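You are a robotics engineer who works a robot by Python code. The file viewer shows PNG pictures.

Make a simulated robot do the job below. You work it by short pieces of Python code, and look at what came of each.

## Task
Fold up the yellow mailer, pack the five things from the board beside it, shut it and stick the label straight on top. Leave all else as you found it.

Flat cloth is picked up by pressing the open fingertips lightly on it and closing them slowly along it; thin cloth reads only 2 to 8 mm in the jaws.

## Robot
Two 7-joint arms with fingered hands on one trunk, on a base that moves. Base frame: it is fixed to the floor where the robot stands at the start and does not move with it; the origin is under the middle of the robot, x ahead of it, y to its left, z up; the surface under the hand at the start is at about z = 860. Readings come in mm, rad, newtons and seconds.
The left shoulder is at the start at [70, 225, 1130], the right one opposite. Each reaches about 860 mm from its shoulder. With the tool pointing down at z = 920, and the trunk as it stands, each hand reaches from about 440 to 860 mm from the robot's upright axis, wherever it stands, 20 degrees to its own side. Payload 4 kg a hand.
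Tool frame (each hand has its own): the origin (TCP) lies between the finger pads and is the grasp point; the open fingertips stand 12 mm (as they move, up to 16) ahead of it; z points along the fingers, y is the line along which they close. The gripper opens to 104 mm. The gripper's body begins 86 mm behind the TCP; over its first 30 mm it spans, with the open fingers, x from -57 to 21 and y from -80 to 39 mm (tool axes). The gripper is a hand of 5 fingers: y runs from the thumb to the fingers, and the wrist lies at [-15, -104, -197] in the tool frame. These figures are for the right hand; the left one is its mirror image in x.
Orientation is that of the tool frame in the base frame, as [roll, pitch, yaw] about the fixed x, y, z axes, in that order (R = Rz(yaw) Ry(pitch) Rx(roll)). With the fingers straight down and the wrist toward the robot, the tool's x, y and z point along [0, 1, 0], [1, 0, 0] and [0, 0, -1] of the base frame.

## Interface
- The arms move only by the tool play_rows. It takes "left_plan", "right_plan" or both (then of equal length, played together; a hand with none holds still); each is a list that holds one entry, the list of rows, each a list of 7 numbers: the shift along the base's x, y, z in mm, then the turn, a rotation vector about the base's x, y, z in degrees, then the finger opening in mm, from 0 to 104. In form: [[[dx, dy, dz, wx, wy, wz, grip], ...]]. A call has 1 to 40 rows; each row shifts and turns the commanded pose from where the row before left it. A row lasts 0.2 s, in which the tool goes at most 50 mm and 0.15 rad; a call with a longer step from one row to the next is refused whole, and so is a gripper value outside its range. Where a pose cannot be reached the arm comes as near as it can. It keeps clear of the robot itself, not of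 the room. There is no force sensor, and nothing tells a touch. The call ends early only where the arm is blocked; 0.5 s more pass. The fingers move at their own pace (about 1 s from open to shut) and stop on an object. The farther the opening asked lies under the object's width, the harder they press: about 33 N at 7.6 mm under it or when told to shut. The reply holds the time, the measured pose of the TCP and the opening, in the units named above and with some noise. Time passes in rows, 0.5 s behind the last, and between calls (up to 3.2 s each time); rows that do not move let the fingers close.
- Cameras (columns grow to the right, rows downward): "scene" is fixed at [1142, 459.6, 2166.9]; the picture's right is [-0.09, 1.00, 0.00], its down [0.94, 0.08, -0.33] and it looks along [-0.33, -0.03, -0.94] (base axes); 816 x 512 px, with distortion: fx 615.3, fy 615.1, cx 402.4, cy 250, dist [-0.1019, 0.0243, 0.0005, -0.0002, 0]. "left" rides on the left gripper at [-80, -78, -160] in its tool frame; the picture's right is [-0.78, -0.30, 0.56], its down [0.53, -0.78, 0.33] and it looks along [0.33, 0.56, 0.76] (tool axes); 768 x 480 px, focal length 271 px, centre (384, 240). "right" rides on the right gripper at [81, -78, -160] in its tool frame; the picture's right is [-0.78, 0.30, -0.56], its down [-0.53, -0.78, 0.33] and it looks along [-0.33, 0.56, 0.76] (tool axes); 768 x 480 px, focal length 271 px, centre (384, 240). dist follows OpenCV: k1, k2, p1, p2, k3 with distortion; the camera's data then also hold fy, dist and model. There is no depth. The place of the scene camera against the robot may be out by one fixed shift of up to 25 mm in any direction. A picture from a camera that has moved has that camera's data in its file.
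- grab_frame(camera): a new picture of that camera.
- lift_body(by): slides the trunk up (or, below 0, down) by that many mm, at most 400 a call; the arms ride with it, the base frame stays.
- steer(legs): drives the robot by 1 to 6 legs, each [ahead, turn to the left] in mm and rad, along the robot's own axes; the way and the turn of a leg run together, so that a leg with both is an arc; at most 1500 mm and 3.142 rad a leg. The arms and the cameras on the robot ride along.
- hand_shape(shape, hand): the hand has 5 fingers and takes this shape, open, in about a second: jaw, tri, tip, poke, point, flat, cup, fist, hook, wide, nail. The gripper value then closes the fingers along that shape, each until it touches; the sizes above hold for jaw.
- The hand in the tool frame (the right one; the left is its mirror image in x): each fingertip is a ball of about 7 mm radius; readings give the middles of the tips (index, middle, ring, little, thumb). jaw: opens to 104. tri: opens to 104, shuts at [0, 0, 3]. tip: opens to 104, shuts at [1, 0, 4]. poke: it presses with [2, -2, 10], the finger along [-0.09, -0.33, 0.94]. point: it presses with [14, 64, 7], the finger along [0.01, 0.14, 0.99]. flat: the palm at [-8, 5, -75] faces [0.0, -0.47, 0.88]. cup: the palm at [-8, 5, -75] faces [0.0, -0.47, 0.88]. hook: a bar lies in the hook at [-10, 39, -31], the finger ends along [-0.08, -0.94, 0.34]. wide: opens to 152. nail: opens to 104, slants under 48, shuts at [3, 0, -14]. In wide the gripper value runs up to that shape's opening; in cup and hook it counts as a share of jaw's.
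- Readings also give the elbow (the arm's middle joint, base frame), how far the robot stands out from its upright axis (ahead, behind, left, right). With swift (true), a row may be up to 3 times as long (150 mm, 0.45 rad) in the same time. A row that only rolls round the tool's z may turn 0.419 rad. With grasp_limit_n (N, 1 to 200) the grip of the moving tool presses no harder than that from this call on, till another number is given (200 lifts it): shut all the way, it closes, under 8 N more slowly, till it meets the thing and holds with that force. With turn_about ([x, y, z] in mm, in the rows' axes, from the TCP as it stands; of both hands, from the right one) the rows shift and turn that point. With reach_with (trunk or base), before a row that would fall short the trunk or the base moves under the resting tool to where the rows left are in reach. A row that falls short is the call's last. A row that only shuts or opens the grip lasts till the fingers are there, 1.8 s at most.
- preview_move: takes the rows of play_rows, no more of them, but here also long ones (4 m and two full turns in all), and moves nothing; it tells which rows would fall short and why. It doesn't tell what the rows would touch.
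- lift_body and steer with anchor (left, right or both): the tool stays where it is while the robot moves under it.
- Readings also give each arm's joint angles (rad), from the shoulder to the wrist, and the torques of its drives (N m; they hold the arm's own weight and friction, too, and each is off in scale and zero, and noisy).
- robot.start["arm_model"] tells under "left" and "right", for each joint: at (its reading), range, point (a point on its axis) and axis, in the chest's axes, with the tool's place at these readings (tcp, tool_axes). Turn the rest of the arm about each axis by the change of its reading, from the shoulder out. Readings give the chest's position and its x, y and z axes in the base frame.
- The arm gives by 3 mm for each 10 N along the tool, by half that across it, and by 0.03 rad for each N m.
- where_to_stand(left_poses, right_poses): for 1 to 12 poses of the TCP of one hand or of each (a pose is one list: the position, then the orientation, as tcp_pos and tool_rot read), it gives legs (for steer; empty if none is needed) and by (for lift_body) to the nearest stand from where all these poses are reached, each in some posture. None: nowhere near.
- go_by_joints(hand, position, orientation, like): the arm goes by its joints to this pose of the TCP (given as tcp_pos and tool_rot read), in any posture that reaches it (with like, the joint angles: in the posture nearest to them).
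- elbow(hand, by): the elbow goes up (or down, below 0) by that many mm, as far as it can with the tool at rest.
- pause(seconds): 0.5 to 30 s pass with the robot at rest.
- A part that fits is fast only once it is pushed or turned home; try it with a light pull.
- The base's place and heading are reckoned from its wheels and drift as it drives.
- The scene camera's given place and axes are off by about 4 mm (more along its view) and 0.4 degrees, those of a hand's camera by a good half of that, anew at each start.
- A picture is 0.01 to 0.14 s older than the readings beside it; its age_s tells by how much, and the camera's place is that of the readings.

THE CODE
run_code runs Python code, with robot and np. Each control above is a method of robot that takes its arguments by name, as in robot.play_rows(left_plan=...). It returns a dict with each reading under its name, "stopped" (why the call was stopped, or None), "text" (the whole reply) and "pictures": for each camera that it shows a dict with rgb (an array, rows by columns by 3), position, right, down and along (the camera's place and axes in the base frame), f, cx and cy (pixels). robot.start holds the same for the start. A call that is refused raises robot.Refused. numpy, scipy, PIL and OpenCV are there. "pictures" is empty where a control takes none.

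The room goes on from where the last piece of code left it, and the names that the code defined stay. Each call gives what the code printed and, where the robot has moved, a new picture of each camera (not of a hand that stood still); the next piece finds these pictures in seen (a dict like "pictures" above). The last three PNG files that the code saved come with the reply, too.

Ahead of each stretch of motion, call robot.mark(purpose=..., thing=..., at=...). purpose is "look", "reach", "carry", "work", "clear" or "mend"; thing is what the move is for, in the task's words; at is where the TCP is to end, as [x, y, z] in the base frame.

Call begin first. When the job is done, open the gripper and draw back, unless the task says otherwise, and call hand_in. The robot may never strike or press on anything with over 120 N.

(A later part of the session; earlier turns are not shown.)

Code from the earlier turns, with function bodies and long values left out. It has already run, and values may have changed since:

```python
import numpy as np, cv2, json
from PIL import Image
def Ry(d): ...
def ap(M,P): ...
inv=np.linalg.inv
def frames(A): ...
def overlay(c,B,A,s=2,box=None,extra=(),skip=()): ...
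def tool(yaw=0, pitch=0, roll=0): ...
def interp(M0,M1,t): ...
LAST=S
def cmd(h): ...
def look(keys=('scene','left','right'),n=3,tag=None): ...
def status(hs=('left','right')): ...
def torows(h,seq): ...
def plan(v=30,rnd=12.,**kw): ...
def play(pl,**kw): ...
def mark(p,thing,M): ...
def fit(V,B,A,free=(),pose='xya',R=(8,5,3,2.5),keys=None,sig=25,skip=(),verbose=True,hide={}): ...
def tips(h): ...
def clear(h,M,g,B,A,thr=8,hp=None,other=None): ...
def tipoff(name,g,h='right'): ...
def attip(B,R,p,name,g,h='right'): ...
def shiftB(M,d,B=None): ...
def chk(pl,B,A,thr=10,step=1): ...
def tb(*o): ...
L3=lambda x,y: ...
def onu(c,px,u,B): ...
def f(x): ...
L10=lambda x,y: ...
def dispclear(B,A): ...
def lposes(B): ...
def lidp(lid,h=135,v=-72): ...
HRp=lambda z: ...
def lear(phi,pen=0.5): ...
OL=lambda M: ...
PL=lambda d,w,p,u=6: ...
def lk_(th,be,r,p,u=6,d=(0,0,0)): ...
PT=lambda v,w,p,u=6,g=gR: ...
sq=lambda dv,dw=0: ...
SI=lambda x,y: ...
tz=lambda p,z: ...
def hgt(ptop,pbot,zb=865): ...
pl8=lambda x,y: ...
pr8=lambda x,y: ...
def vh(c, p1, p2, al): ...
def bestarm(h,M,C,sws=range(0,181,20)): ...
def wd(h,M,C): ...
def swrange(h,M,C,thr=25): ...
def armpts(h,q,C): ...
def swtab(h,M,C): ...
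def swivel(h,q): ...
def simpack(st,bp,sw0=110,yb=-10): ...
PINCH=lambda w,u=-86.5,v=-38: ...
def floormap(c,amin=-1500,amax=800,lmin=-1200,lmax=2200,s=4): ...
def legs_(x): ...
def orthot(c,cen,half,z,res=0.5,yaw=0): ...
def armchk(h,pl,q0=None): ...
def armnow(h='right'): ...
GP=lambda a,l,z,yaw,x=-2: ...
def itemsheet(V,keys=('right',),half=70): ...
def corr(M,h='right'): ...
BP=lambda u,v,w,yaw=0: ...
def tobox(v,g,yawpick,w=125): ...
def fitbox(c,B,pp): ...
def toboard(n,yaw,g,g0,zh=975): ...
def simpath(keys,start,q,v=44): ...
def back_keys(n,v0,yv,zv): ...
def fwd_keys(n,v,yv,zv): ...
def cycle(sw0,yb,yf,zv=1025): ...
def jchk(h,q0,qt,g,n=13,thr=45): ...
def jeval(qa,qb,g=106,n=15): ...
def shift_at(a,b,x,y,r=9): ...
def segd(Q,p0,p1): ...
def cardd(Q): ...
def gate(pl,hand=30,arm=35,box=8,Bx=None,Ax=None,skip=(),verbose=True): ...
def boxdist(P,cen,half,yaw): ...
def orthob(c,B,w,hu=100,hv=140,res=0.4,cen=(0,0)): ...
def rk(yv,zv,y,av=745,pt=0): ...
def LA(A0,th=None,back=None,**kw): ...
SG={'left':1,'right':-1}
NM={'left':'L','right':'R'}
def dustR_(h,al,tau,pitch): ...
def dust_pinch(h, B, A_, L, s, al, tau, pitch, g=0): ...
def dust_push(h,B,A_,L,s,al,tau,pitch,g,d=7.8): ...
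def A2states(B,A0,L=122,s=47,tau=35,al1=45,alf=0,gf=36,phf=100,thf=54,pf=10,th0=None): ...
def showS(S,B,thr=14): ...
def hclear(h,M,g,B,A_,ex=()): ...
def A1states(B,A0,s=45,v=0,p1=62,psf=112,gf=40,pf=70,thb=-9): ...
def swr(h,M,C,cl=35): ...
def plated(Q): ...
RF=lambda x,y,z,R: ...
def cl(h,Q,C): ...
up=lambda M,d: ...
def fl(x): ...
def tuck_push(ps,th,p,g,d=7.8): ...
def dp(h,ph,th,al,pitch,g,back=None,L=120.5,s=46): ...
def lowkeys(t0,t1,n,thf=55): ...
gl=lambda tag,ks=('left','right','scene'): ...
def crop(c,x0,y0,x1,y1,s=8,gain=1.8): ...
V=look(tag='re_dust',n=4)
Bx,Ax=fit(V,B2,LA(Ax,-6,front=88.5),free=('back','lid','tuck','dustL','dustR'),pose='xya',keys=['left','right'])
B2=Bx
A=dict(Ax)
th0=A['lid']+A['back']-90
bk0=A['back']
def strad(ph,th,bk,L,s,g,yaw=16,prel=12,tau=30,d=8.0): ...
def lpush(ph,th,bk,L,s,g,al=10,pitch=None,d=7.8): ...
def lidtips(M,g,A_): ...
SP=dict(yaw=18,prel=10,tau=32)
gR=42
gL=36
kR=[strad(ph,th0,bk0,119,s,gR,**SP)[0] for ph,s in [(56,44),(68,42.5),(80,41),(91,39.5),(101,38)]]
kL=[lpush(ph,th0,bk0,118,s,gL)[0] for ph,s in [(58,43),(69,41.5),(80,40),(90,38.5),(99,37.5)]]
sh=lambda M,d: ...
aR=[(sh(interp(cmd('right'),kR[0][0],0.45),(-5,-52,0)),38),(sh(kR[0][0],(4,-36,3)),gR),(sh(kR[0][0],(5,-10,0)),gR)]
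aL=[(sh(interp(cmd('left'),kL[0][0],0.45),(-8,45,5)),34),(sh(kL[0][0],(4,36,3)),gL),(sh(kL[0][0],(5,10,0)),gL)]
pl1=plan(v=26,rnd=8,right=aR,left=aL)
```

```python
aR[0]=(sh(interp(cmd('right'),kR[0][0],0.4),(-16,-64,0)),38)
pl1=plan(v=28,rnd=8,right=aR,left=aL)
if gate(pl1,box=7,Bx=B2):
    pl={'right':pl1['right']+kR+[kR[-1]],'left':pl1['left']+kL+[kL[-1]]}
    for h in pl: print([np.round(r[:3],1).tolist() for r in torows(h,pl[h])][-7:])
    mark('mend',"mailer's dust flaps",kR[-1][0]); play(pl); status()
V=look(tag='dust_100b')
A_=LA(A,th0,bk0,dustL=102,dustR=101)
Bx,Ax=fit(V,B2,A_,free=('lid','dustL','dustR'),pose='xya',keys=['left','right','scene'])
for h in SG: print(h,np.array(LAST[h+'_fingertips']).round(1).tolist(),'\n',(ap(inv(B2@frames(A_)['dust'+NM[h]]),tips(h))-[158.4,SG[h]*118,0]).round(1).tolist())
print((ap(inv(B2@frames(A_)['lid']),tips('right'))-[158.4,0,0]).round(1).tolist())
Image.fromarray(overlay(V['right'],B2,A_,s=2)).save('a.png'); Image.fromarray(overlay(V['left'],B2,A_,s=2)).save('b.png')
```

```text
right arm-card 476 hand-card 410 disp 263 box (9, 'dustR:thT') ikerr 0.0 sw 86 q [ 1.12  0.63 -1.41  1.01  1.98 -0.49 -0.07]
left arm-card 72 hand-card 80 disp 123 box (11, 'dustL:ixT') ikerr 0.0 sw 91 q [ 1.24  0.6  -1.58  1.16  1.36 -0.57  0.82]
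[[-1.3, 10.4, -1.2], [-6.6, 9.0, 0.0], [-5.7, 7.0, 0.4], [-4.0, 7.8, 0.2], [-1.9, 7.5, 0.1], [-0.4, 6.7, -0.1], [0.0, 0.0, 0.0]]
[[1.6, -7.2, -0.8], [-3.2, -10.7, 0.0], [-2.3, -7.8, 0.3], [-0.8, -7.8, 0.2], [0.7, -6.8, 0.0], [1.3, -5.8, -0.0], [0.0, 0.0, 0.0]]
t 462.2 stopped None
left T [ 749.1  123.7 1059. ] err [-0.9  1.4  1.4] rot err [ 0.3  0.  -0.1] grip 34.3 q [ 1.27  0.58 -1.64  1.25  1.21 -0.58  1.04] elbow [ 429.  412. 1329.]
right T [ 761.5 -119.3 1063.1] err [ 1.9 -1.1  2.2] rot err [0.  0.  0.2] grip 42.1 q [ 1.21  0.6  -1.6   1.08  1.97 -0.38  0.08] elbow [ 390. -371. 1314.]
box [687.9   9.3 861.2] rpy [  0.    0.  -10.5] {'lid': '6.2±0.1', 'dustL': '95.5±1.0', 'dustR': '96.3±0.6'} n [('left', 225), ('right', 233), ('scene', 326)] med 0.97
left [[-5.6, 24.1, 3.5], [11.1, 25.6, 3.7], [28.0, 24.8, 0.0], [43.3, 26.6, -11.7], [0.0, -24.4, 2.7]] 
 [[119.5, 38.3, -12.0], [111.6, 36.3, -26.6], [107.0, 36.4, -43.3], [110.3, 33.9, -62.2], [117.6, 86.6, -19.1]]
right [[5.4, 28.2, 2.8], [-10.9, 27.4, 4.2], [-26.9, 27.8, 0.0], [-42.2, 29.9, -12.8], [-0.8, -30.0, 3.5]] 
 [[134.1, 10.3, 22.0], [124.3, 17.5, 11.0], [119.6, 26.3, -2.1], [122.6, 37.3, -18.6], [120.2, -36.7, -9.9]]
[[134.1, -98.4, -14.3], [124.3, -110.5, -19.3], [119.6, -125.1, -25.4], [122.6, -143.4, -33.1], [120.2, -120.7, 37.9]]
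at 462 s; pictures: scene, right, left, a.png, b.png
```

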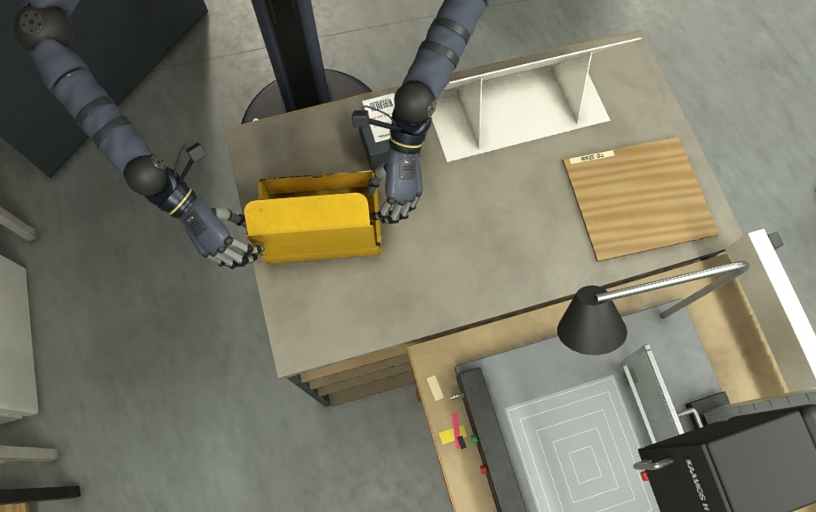

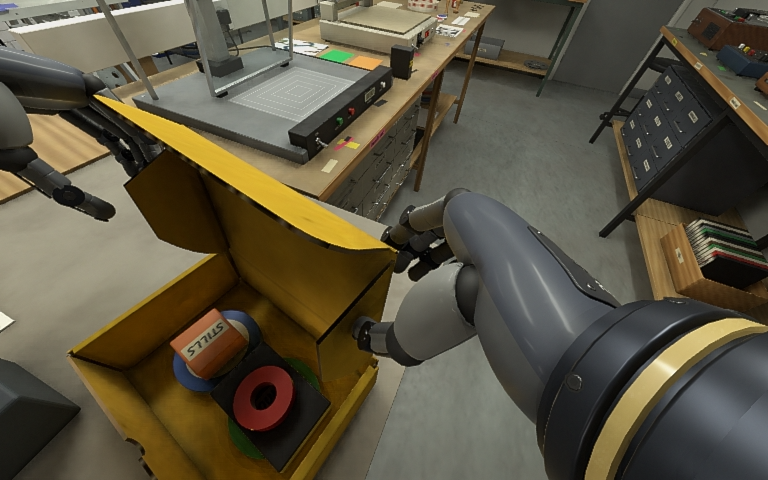

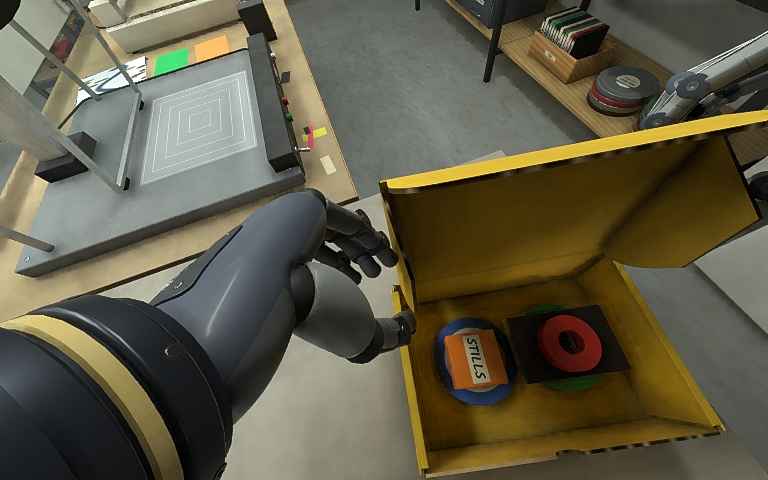

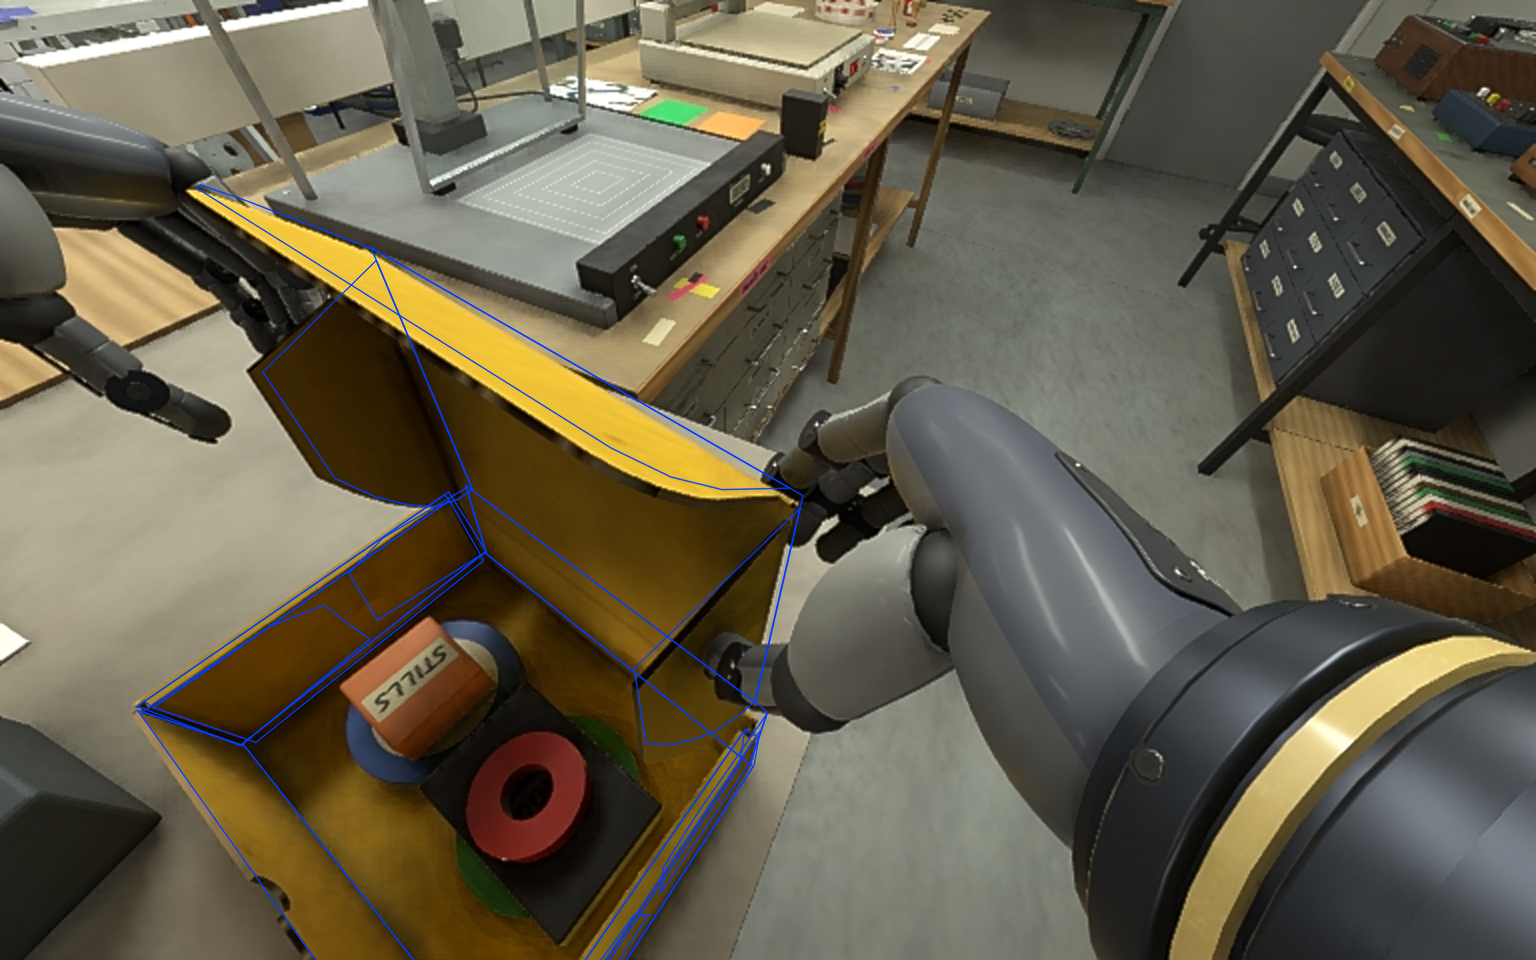

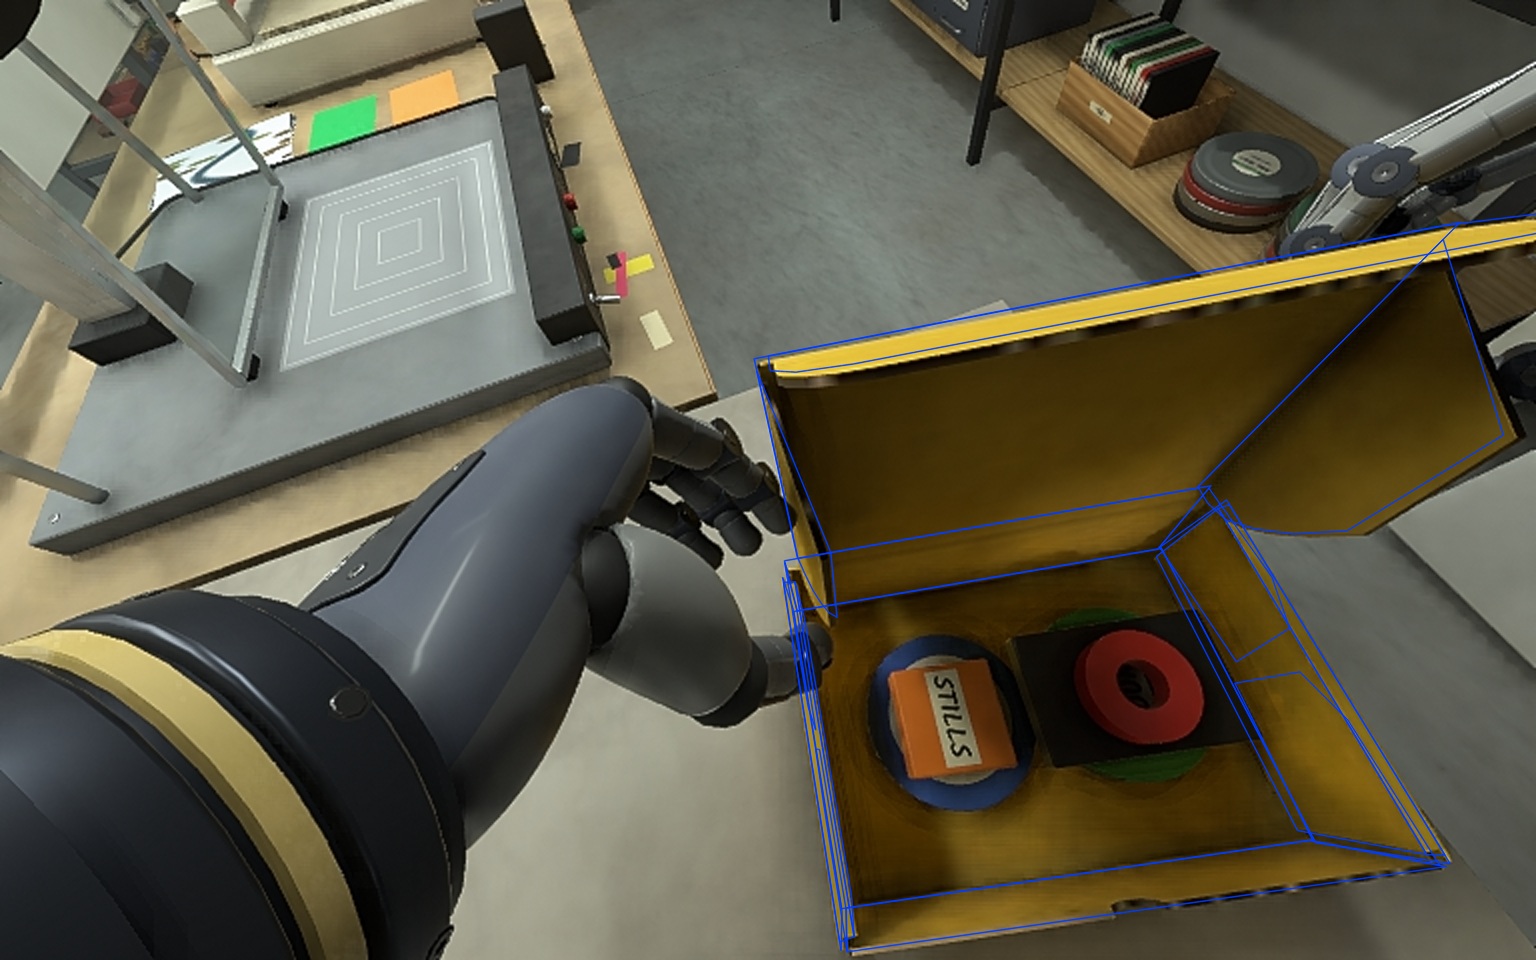

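```python
def drive(th):
    t=np.clip((th-th0)/14,0,1); bk=bk0+(87.5-bk0)*t; g=42-6*min(1,t*2)
    kr,A_=strad(101+4*t,th,bk,119-3*t,38-2*t,g,**SP)
    kl,_=lpush(99+4*t,th,bk,118-3*t,37.5-3*t,gL,pitch=th0+(-9-th0)*np.clip((th-th0)/60,0,1))
    return kr,kl,A_
ths=[-2.5,1,5.5,10,14,17,18]
D_=[drive(t) for t in ths]; seq={'right':[d[0] for d in D_],'left':[d[1] for d in D_]}
for h in seq: print([np.round(r,1).tolist() for r in torows(h,seq[h])])
for t in (18,30,42,55):
    kr,kl,A_=drive(t); print(t,clear('right',*kr,B2,A_,thr=14),'|',clear('left',*kl,B2,A_,thr=14),hclear('left',*kl,B2,A_))
if gate(seq,box=3,Bx=B2,skip=('dustL','dustR','lid','tuck')):
    mark('work',"lower the mailer's lid with the dust flaps in",drive(55)[0][0]); play(seq); status()
V=look(tag='lid_18')
A_=D_[-1][2]; A_.update(dustL=99,dustR=99)
for h in SG: print(h,np.array(LAST[h+'_fingertips']).round(1).tolist())
Image.fromarray(overlay(V['right'],B2,A_,s=2)).save('a.png'); Image.fromarray(overlay(V['left'],B2,A_,s=2)).save('b.png')
```

```text
[[-7.2, -1.2, -0.6, 0.4, -2.3, -0.0, 40.0], [-10.6, -1.7, -1.4, 0.6, -3.4, 0.0, 37.0], [-12.1, -1.5, -2.3, 0.8, -4.4, 0.0, 36.0], [-11.0, -1.4, -2.9, 0.8, -4.4, -0.0, 36.0], [-8.1, -1.4, -2.6, 0.7, -3.9, 0.0, 36.0], [-5.9, -1.0, -2.3, 0.5, -3.0, -0.0, 36.0], [-2.0, -0.3, -0.9, 0.2, -1.0, 0.0, 36.0]]
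[[-5.8, -1.4, -1.5, -0.1, 0.2, 0.0, 36.0], [-8.4, -2.0, -2.6, -0.1, 0.2, -0.0, 36.0], [-10.5, -2.4, -3.9, -0.1, 0.3, 0.0, 36.0], [-9.8, -2.2, -4.4, -0.1, 0.3, 0.0, 36.0], [-7.2, -1.2, -4.0, -0.1, 0.3, 0.0, 36.0], [-5.2, -0.9, -3.3, -0.1, 0.2, -0.0, 36.0], [-1.7, -0.3, -1.2, -0.0, 0.1, 0.0, 36.0]]
18 lid:ixT0 tuck:ixP5 dustR:thT-1 | dustL:ixT1 ((5, 'dustL:ixM'), 93)
30 lid:ixT0 tuck:ixP5 dustR:thT-1 | lid:ixP12 dustL:ixT1 ((4, 'dustL:ixM'), 76)
42 lid:ixT0 tuck:ixP5 dustR:thT-1 | lid:ixM10 tuck:thP6 dustL:ixT1 ((4, 'dustL:ixM'), 60)
55 lid:ixT0 tuck:ixP5 dustR:thT-1 | lid:ixM8 tuck:thM6 dustL:ixT1 ((3, 'dustL:ixM'), 46)
right arm-card 514 hand-card 432 disp 279 box (90, 'brR:thT') ikerr 0.0 sw 69 q [ 0.66  0.7  -1.03  1.5   0.63 -0.22  0.75]
left arm-card 79 hand-card 93 disp 131 box (80, 'brL:riT') ikerr 0.0 sw 93 q [ 1.21  0.68 -1.65  1.44  1.04 -0.59  1.22]
t 464.2 stopped None
left T [ 700.6  129.4 1037.1] err [0.2 0.6 0.3] rot err [ 0.  -0.2 -0.1] grip 35.4 q [ 1.2   0.67 -1.64  1.44  1.04 -0.59  1.21] elbow [ 409.  440. 1321.]
right T [ 702.8 -106.8 1048.7] err [-0.5 -0.9  0.8] rot err [-0.1 -0.3  0.1] grip 35.1 q [ 1.46  0.65 -2.29  1.5   2.19  0.49 -0.07] elbow [ 397. -384. 1375.]
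left [[-5.6, 24.1, 3.5], [11.1, 25.6, 3.7], [28.0, 24.8, 0.0], [43.3, 26.6, -11.7], [0.0, -24.4, 2.7]]
right [[5.9, 24.7, 3.9], [-10.3, 22.7, 3.2], [-27.1, 19.9, -0.3], [-41.9, 22.1, -12.2], [-1.5, -24.3, 2.3]]
at 464 s; pictures: scene, right, left, a.png, b.png
```

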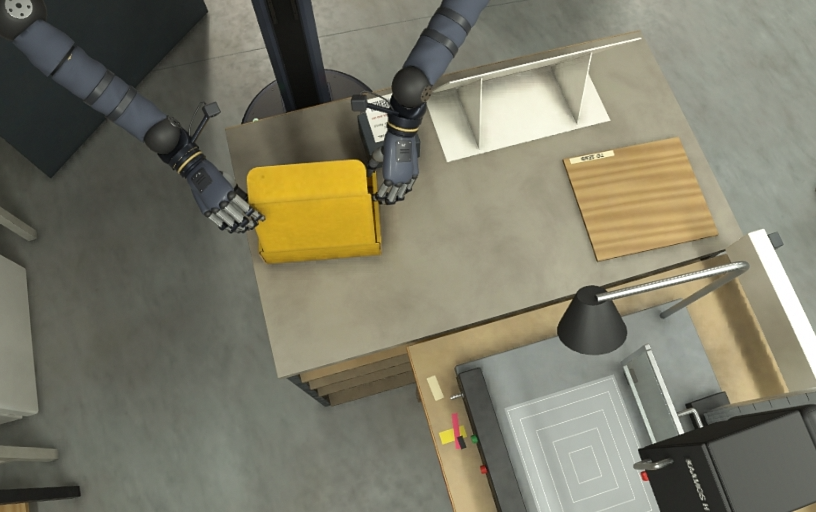

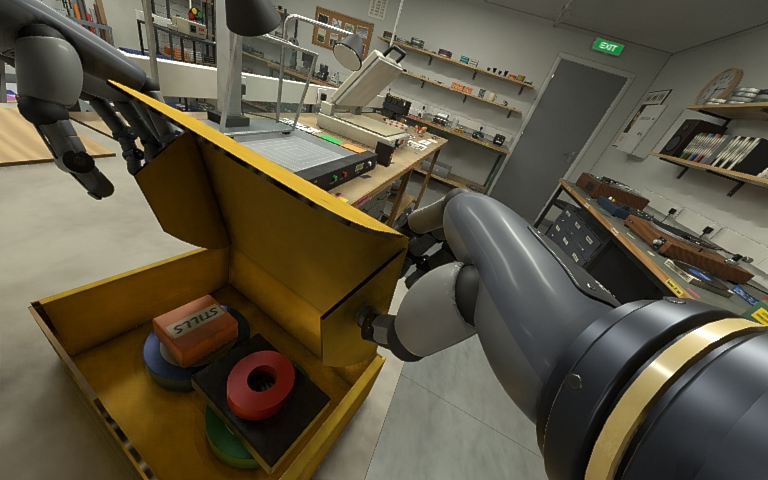

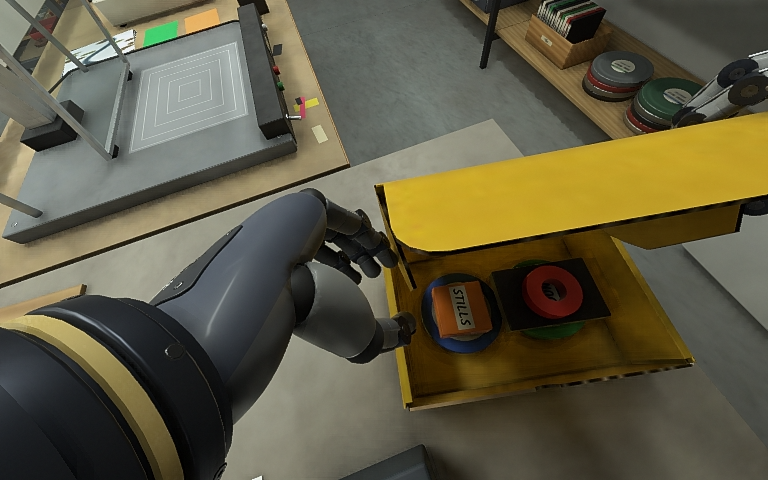

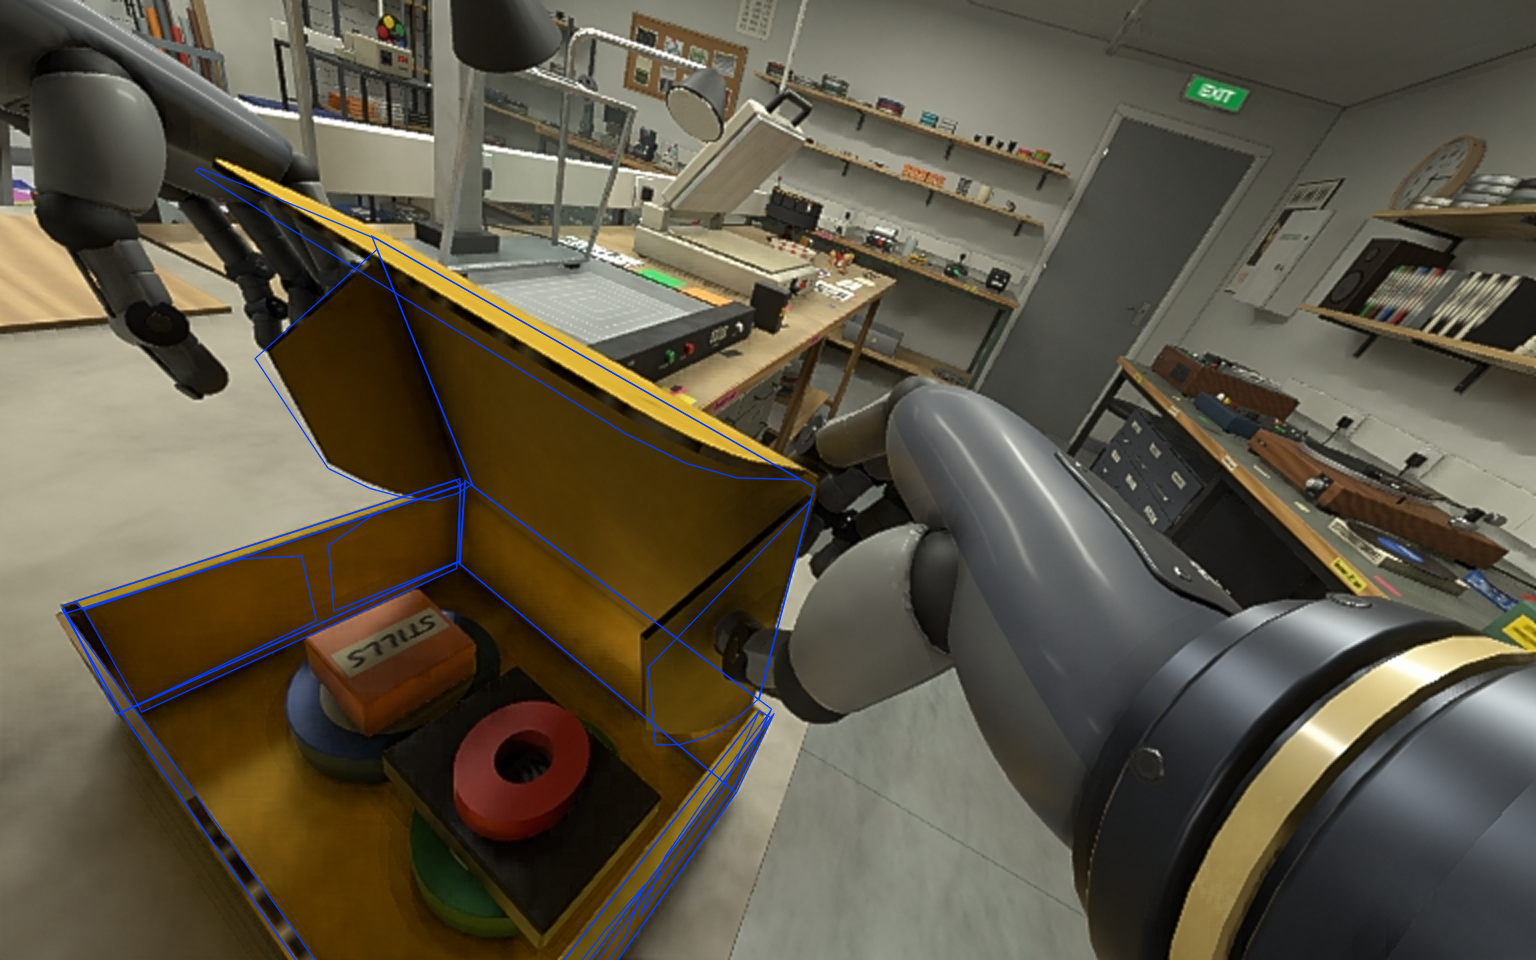

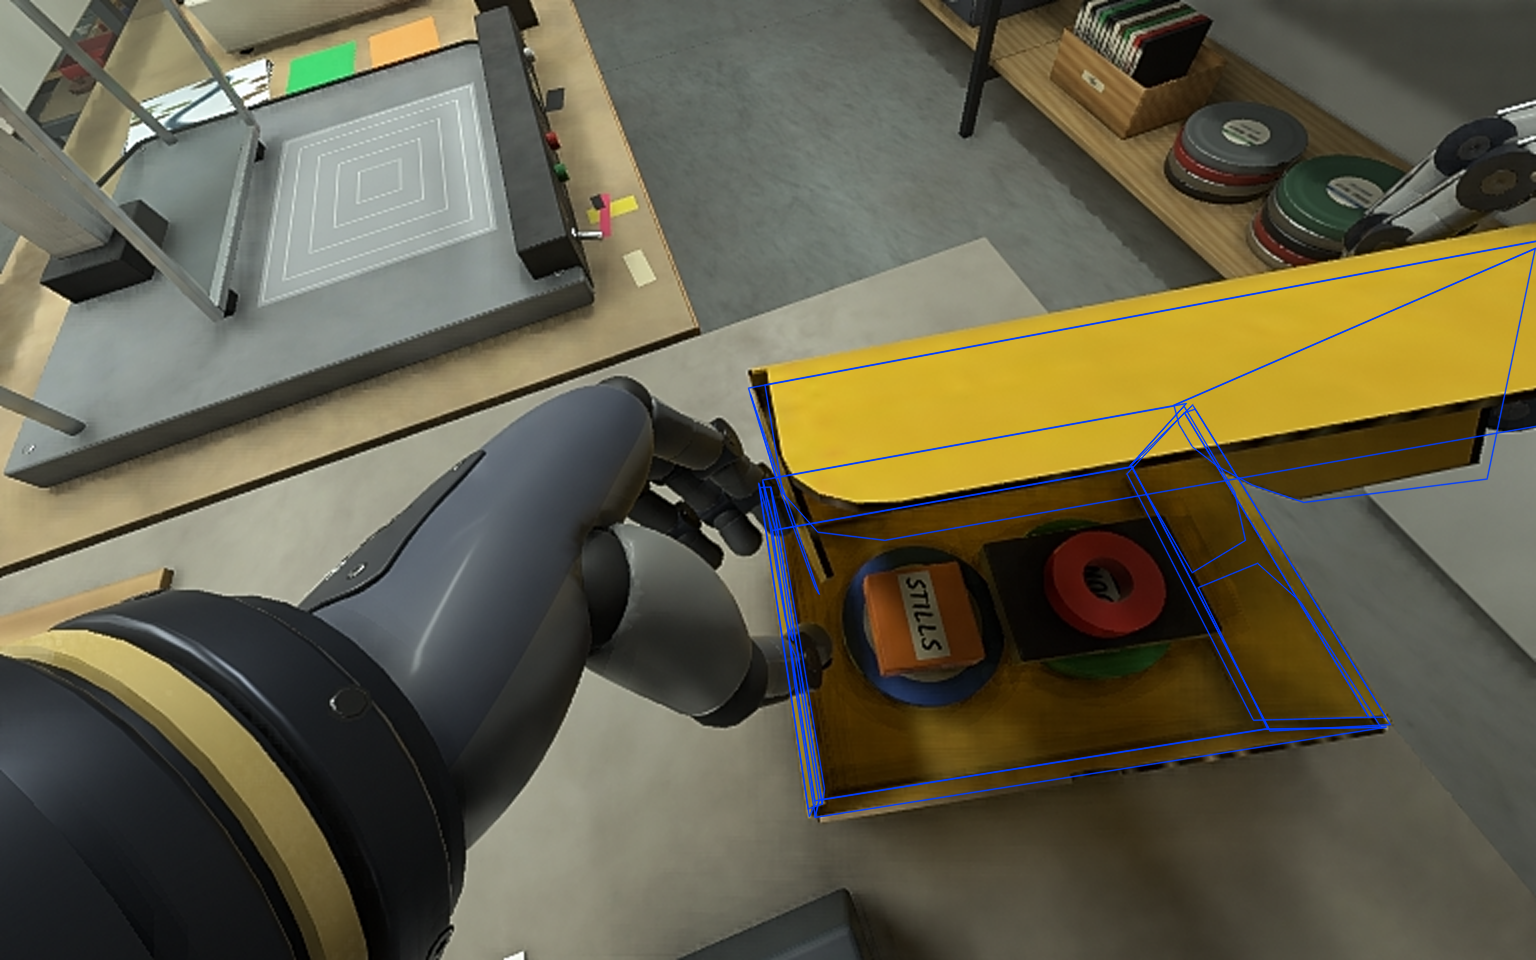

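```python
Bx,Ax=fit(V,B2,LA(A_,15,87.5,dustL=103,dustR=102),free=('back','lid'),pose='xya',keys=['left','right','scene'])
ths=[20,25,31,37,43,49,54,57]
D_=[drive(t) for t in ths]; seq={'right':[d[0] for d in D_],'left':[d[1] for d in D_]}
gate(seq,box=3,Bx=B2,skip=('dustL','dustR','lid','tuck'))
for h in seq: Q=armchk(h,seq); print(Q[::2].round(2))
kr,kl,A_=D_[-1]; print(clear('right',*kr,B2,A_,thr=30),'|',clear('left',*kl,B2,A_,thr=30))
```

```text
box [685.    9.4 861.2] rpy [  0.    0.  -10.4] {'back': '85.4±0.3', 'lid': '21.6±0.4'} n [('left', 175), ('right', 256), ('scene', 339)] med 1.11
right arm-card 497 hand-card 403 disp 237 box (23, 'brR:thT') ikerr 0.0 sw 127 q [ 1.05  0.52 -2.3   1.3   1.84  1.28 -0.35]
left arm-card 30 hand-card 44 disp 54 box (17, 'brL:miT') ikerr 0.0 sw 94 q [ 1.08  0.7  -1.66  1.46  0.9  -0.53  1.31]
GATE: not played
sw/card 124/513 124/510 124/507 124/504 125/501 126/499 127/497 127/497 err 0.0 q [ 1.05  0.52 -2.3   1.3   1.84  1.28 -0.35]
[[ 1.44  0.65 -2.29  1.5   2.17  0.53 -0.08]
 [ 1.34  0.65 -2.29  1.54  2.1   0.78 -0.21]
 [ 1.21  0.61 -2.3   1.48  1.98  1.03 -0.29]
 [ 1.08  0.55 -2.3   1.35  1.86  1.23 -0.34]]
sw/card 93/77 93/71 93/63 93/56 93/48 93/40 94/34 94/30 err 0.0 q [ 1.08  0.7  -1.66  1.46  0.9  -0.53  1.31]
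[[ 1.2   0.68 -1.64  1.44  1.03 -0.59  1.22]
 [ 1.17  0.7  -1.64  1.48  0.98 -0.58  1.26]
 [ 1.12  0.71 -1.65  1.49  0.94 -0.56  1.29]
 [ 1.09  0.7  -1.66  1.47  0.91 -0.54  1.3 ]]
lid:ixT0 tuck:ixP5 feR:thT30 outR:thT26 brR:thT23 inR:thT25 dustR:thT-1 | lid:ixM8 tuck:thM6 feL:miT22 outL:miT18 brL:miT17 inL:miT19 dustL:ixT1
at 464 s; pictures: scene
```

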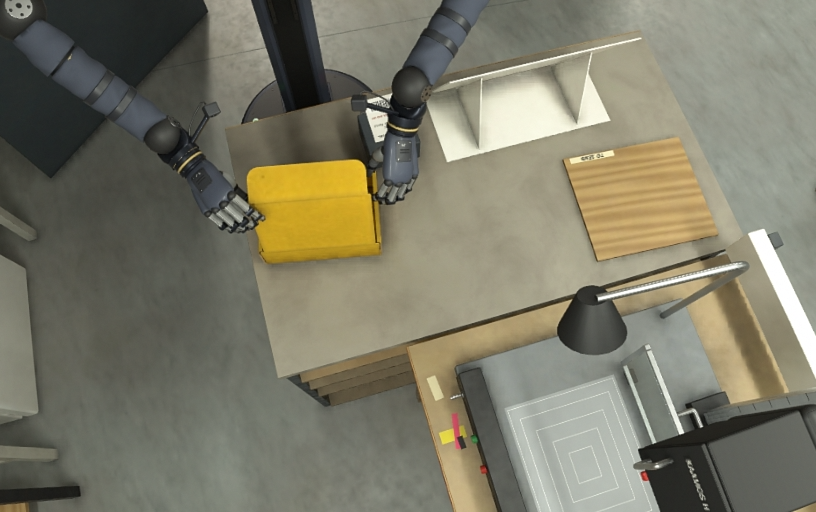

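```python
def drive2(th):
    kr,kl,A_=drive(th)
    kl,_=lpush(103,th,87.5,115,34.5,gL,pitch=-6.4+(-18+6.4)*(th-18)/39)
    return kr,kl,A_
D_=[drive2(t) for t in ths]; seq={'right':[d[0] for d in D_],'left':[d[1] for d in D_]}
kr,kl,A_=D_[-1]; print(clear('left',*kl,B2,A_,thr=30))
if gate(seq,box=3,Bx=B2,skip=('dustL','dustR','lid','tuck')):
    mark('work',"lower the mailer's lid with the dust flaps in",kr[0]); play(seq); status()
V=look(tag='lid_55')
A_=LA(A_,55,86,dustL=102,dustR=102)
Bx,Ax=fit(V,B2,A_,free=('back','lid','tuck'),pose='xya',keys=['left','right','scene'])
for h in SG: print(h,np.array(LAST[h+'_fingertips']).round(1).tolist())
Image.fromarray(overlay(V['right'],Bx,Ax,s=2)).save('a.png'); Image.fromarray(overlay(V['left'],Bx,Ax,s=2)).save('b.png')
```

```text
lid:ixM8 tuck:thM6 feL:miT22 outL:miT18 brL:miT17 inL:miT19 dustL:ixT1
right arm-card 497 hand-card 403 disp 237 box (23, 'brR:thT') ikerr 0.0 sw 127 q [ 1.05  0.52 -2.3   1.3   1.84  1.28 -0.35]
left arm-card 40 hand-card 59 disp 61 box (17, 'brL:miT') ikerr 0.0 sw 95 q [ 1.14  0.65 -1.68  1.36  1.27 -0.62  1.06]
t 466.5 stopped None
left T [656.  138.1 976.7] err [-0.   1.   0.4] rot err [0.3 0.2 0.2] grip 35.8 q [ 1.15  0.65 -1.69  1.37  1.26 -0.62  1.08] elbow [ 405.  435. 1307.]
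right T [644.9 -96.6 995.1] err [ 0.7 -0.9  3.7] rot err [ 0.1 -0.1 -0.2] grip 34.4 q [ 0.96  0.59 -2.12  1.31  1.72  1.18 -0.38] elbow [ 354. -368. 1246.]
box [683.8  10.6 861.2] rpy [  0.    0.  -10.2] {'back': '89.4±0.3', 'lid': '53.8±0.3', 'tuck': '54.4±0.2'} n [('left', 163), ('right', 223), ('scene', 327)] med 1.13
left [[-6.0, 24.8, 4.0], [11.1, 25.6, 3.7], [28.0, 24.8, 0.0], [43.3, 26.6, -11.7], [0.0, -24.4, 2.7]]
right [[5.9, 24.7, 3.9], [-10.9, 21.6, 3.4], [-27.7, 18.1, -0.1], [-42.3, 20.1, -11.3], [-1.1, -24.5, 1.5]]
at 467 s; pictures: scene, right, left, a.png, b.png
```

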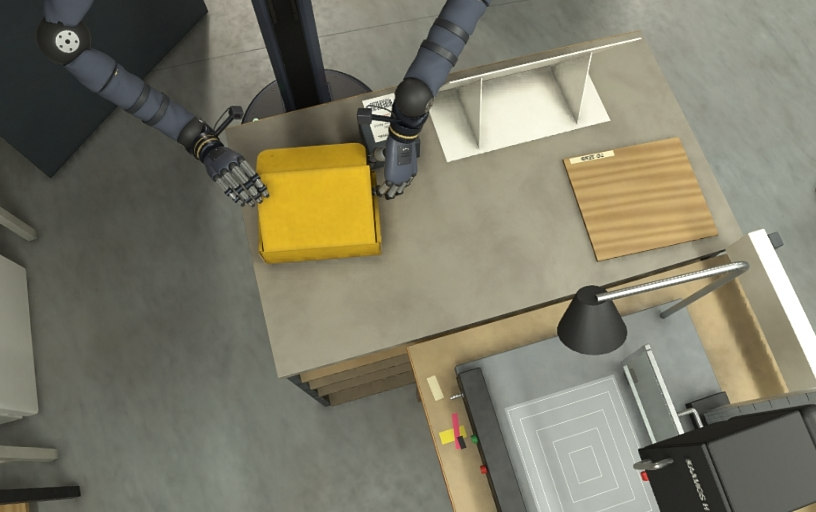

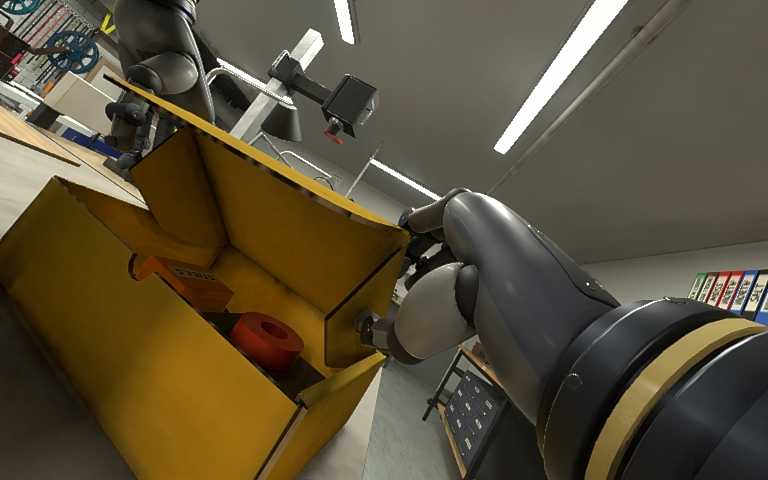

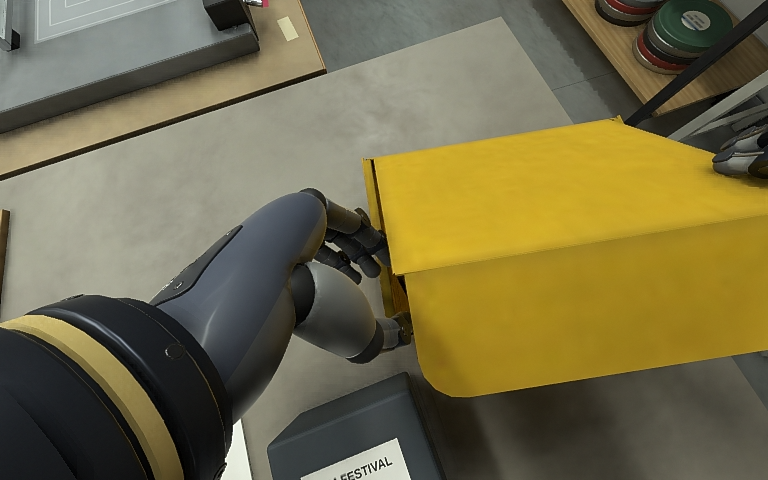

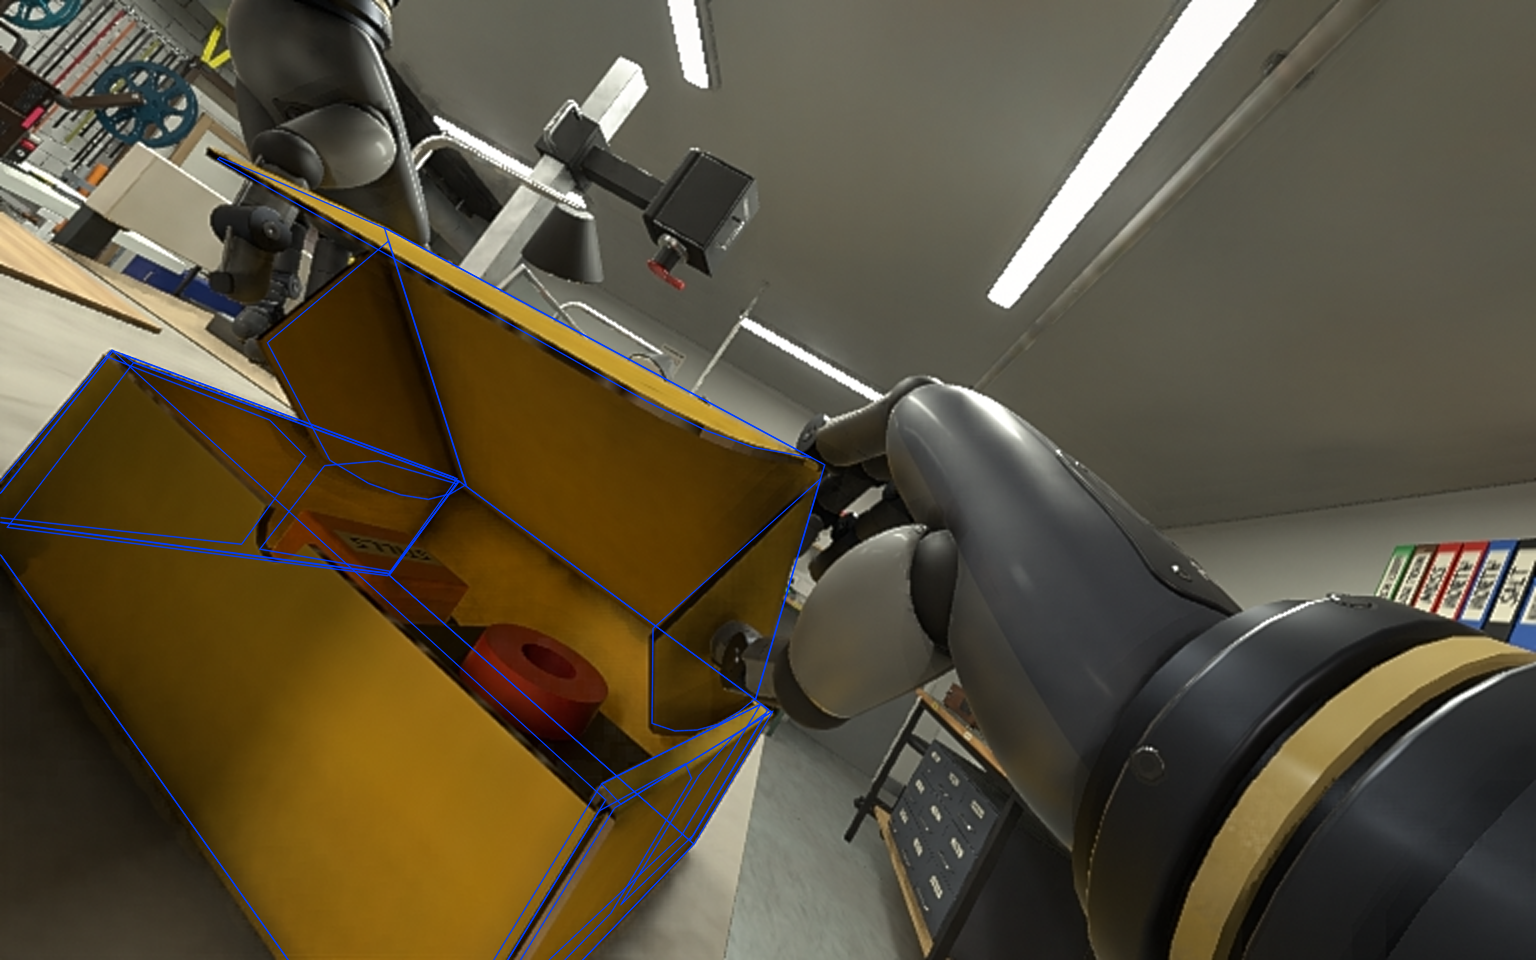

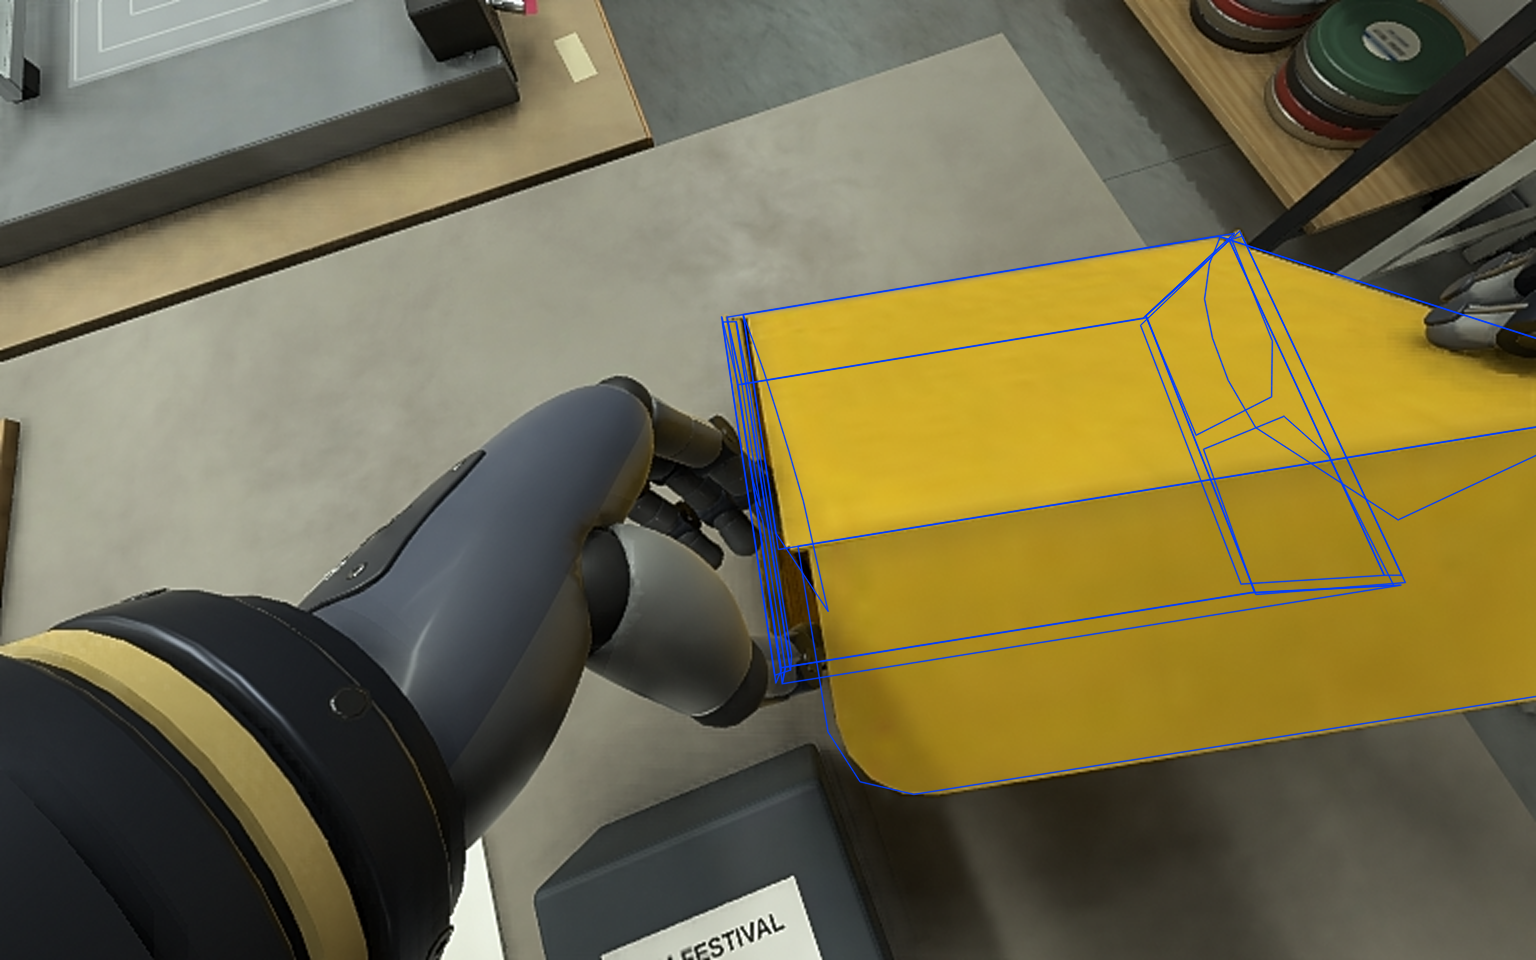

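```python
Bx,Ax=fit(V,Bx,Ax,free=('back','lid','tuck'),pose='xya',keys=['left','right'])
B2=Bx; A=dict(Ax); A.update(dustL=89,dustR=89); thn=A['lid']+A['back']-90; print(thn)
def tstrad(th,ps,st,sl,v=12,dt=7.6,dl=7.8,bk=None,h='left'):
    A_=LA(A,th,bk,tuck=ps); F=frames(A_)
    pt=ap(F['tuck'],[324.1+st,v,-dt]); pf=ap(F['lid'],[324.1-sl,v,-dl]); d=pf-pt; D=np.hypot(d[0],d[2]); g=D-15
    o=tipoff('ix',g,h)-tipoff('th',g,h); g+=D-np.hypot(o[1],o[2]); o=tipoff('ix',g,h)-tipoff('th',g,h)
    p=np.degrees(np.arctan2(d[2],d[0])+np.arctan2(o[2],o[1]))
    return (attip(B2,tool(0,p,0),pt,'th',g,h),float(g)),A_,p
TS=[(thn,A['tuck'],38,32),(thn+1,65,37.4,31.4),(thn+2.5,78,36.6,30.6),(thn+4,90,35.8,29.8),(thn+6,101,35.1,29.1),(62,110,34.5,28.5),(68,110,34.5,28.5),(74,108,34.5,28.5)]
for s_ in TS:
    (M,g),A_,p=tstrad(*s_); print(np.round(s_,1),'p',round(p),'g',round(g),ap(inv(B2),M[:3,3]).round(),clear('left',M,g,B2,A_,thr=14,other=('right',shiftB(cmd('right'),(0,-11,0),B2),36)))
(Mt,gt),_,_=tstrad(*TS[0])
kL=[(shiftB(cmd('left'),(0,14,3),B2),36),(shiftB(up(cmd('left'),75),(0,4,6),B2),42),(shiftB(interp(up(cmd('left'),80),up(Mt,45),0.55),(0,0,28),B2),50),(up(Mt,32),gt+3)]
pl=plan(v=30,rnd=8,left=kL); Mr1=shiftB(cmd('right'),(0,-11,0),B2)
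pl['right']=[(interp(cmd('right'),Mr1,min(1,(i+1)/2)),36) for i in range(len(pl['left']))]
chk(pl,B2,A,thr=16); gate(pl,box=3,Bx=B2,skip=('dustL','dustR','lid')); Q=armchk('left',pl)
Q2=armchk('left',{'left':[tstrad(*s_)[0] for s_ in TS]},Q[-1])
```

```text
box [683.5  11.2 861.2] rpy [  0.    0.  -10.2] {'back': '89.1±0.2', 'lid': '54.0±0.2', 'tuck': '54.5±0.2'} n [('left', 155), ('right', 215)] med 0.81
53.11928259264809
[53.1 54.5 38.  32. ] p -6 g 54 [-50.  12. 168.] lid:miT-1 tuck:thT-1
[54.1 65.  37.4 31.4] p 0 g 51 [-51.  12. 162.] lid:miT-1 tuck:thT-1
[55.6 78.  36.6 30.6] p 9 g 47 [-52.  12. 155.] lid:miT-1 tuck:thT-1
[57.1 90.  35.8 29.8] p 17 g 42 [-52.  12. 149.] lid:miT-1 tuck:thT-1
[ 59.1 101.   35.1  29.1] p 26 g 38 [-52.  12. 143.] lid:miT-1 tuck:thT-1
[ 62.  110.   34.5  28.5] p 34 g 34 [-54.  12. 135.] lid:miT-1 tuck:thT-1
[ 68.  110.   34.5  28.5] p 40 g 34 [-59.  12. 120.] lid:miT-1 tuck:thT-1
[ 74.  108.   34.5  28.5] p 45 g 35 [-64.  12. 105.] front:thT4 lid:miT-1 tuck:thT-1
0  | l [-49. 129. 119.] tuck:thM15 dustL:ixT-1 | r [ -19. -117.  130.] lid:ixT-5 tuck:ixP4 dustR:thT-4
1  | l [-46. 140. 135.] dustL:ixT10 | r [ -19. -123.  130.] lid:ixT-5 tuck:ixP8 dustR:ixM-3
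2  | l [-41. 149. 159.]  | r [ -19. -123.  130.] lid:ixT-5 tuck:ixP8 dustR:ixM-3
3  | l [-36. 156. 182.]  | r [ -19. -123.  130.] lid:ixT-5 tuck:ixP8 dustR:ixM-3
4  | l [-37. 138. 196.]  | r [ -19. -123.  130.] lid:ixT-5 tuck:ixP8 dustR:ixM-3
5  | l [-38. 115. 208.]  | r [ -19. -123.  130.] lid:ixT-5 tuck:ixP8 dustR:ixM-3
6  | l [-39.  91. 220.]  | r [ -19. -123.  130.] lid:ixT-5 tuck:ixP8 dustR:ixM-3
7  | l [-41.  67. 222.]  | r [ -19. -123.  130.] lid:ixT-5 tuck:ixP8 dustR:ixM-3
8  | l [-44.  43. 212.]  | r [ -19. -123.  130.] lid:ixT-5 tuck:ixP8 dustR:ixM-3
9  | l [-45.  23. 204.]  | r [ -19. -123.  130.] lid:ixT-5 tuck:ixP8 dustR:ixM-3
10  | l [-46.  12. 200.]  | r [ -19. -123.  130.] lid:ixT-5 tuck:ixP8 dustR:ixM-3
left arm-card 39 hand-card 54 disp 65 box (15, 'tuck:thM') ikerr 0.0 sw 96 q [ 1.39  0.35 -1.8   1.57  0.86 -1.1   1.33]
right arm-card 502 hand-card 409 disp 242 box (4, 'tuck:ixP') ikerr 0.0 sw 119 q [ 0.96  0.6  -2.12  1.3   1.7   1.19 -0.35]
sw/card 96/39 96/48 95/67 94/88 94/109 94/131 94/154 94/168 95/174 95/179 96/181 err 0.0 q [ 1.39  0.35 -1.8   1.57  0.86 -1.1   1.33]
sw/card 95/164 95/154 96/145 95/135 94/128 94/124 94/123 94/123 err 0.01 q [ 0.95  0.3  -2.07  1.48 -0.64 -1.37  2.19]
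at 467 s; pictures: scene
```

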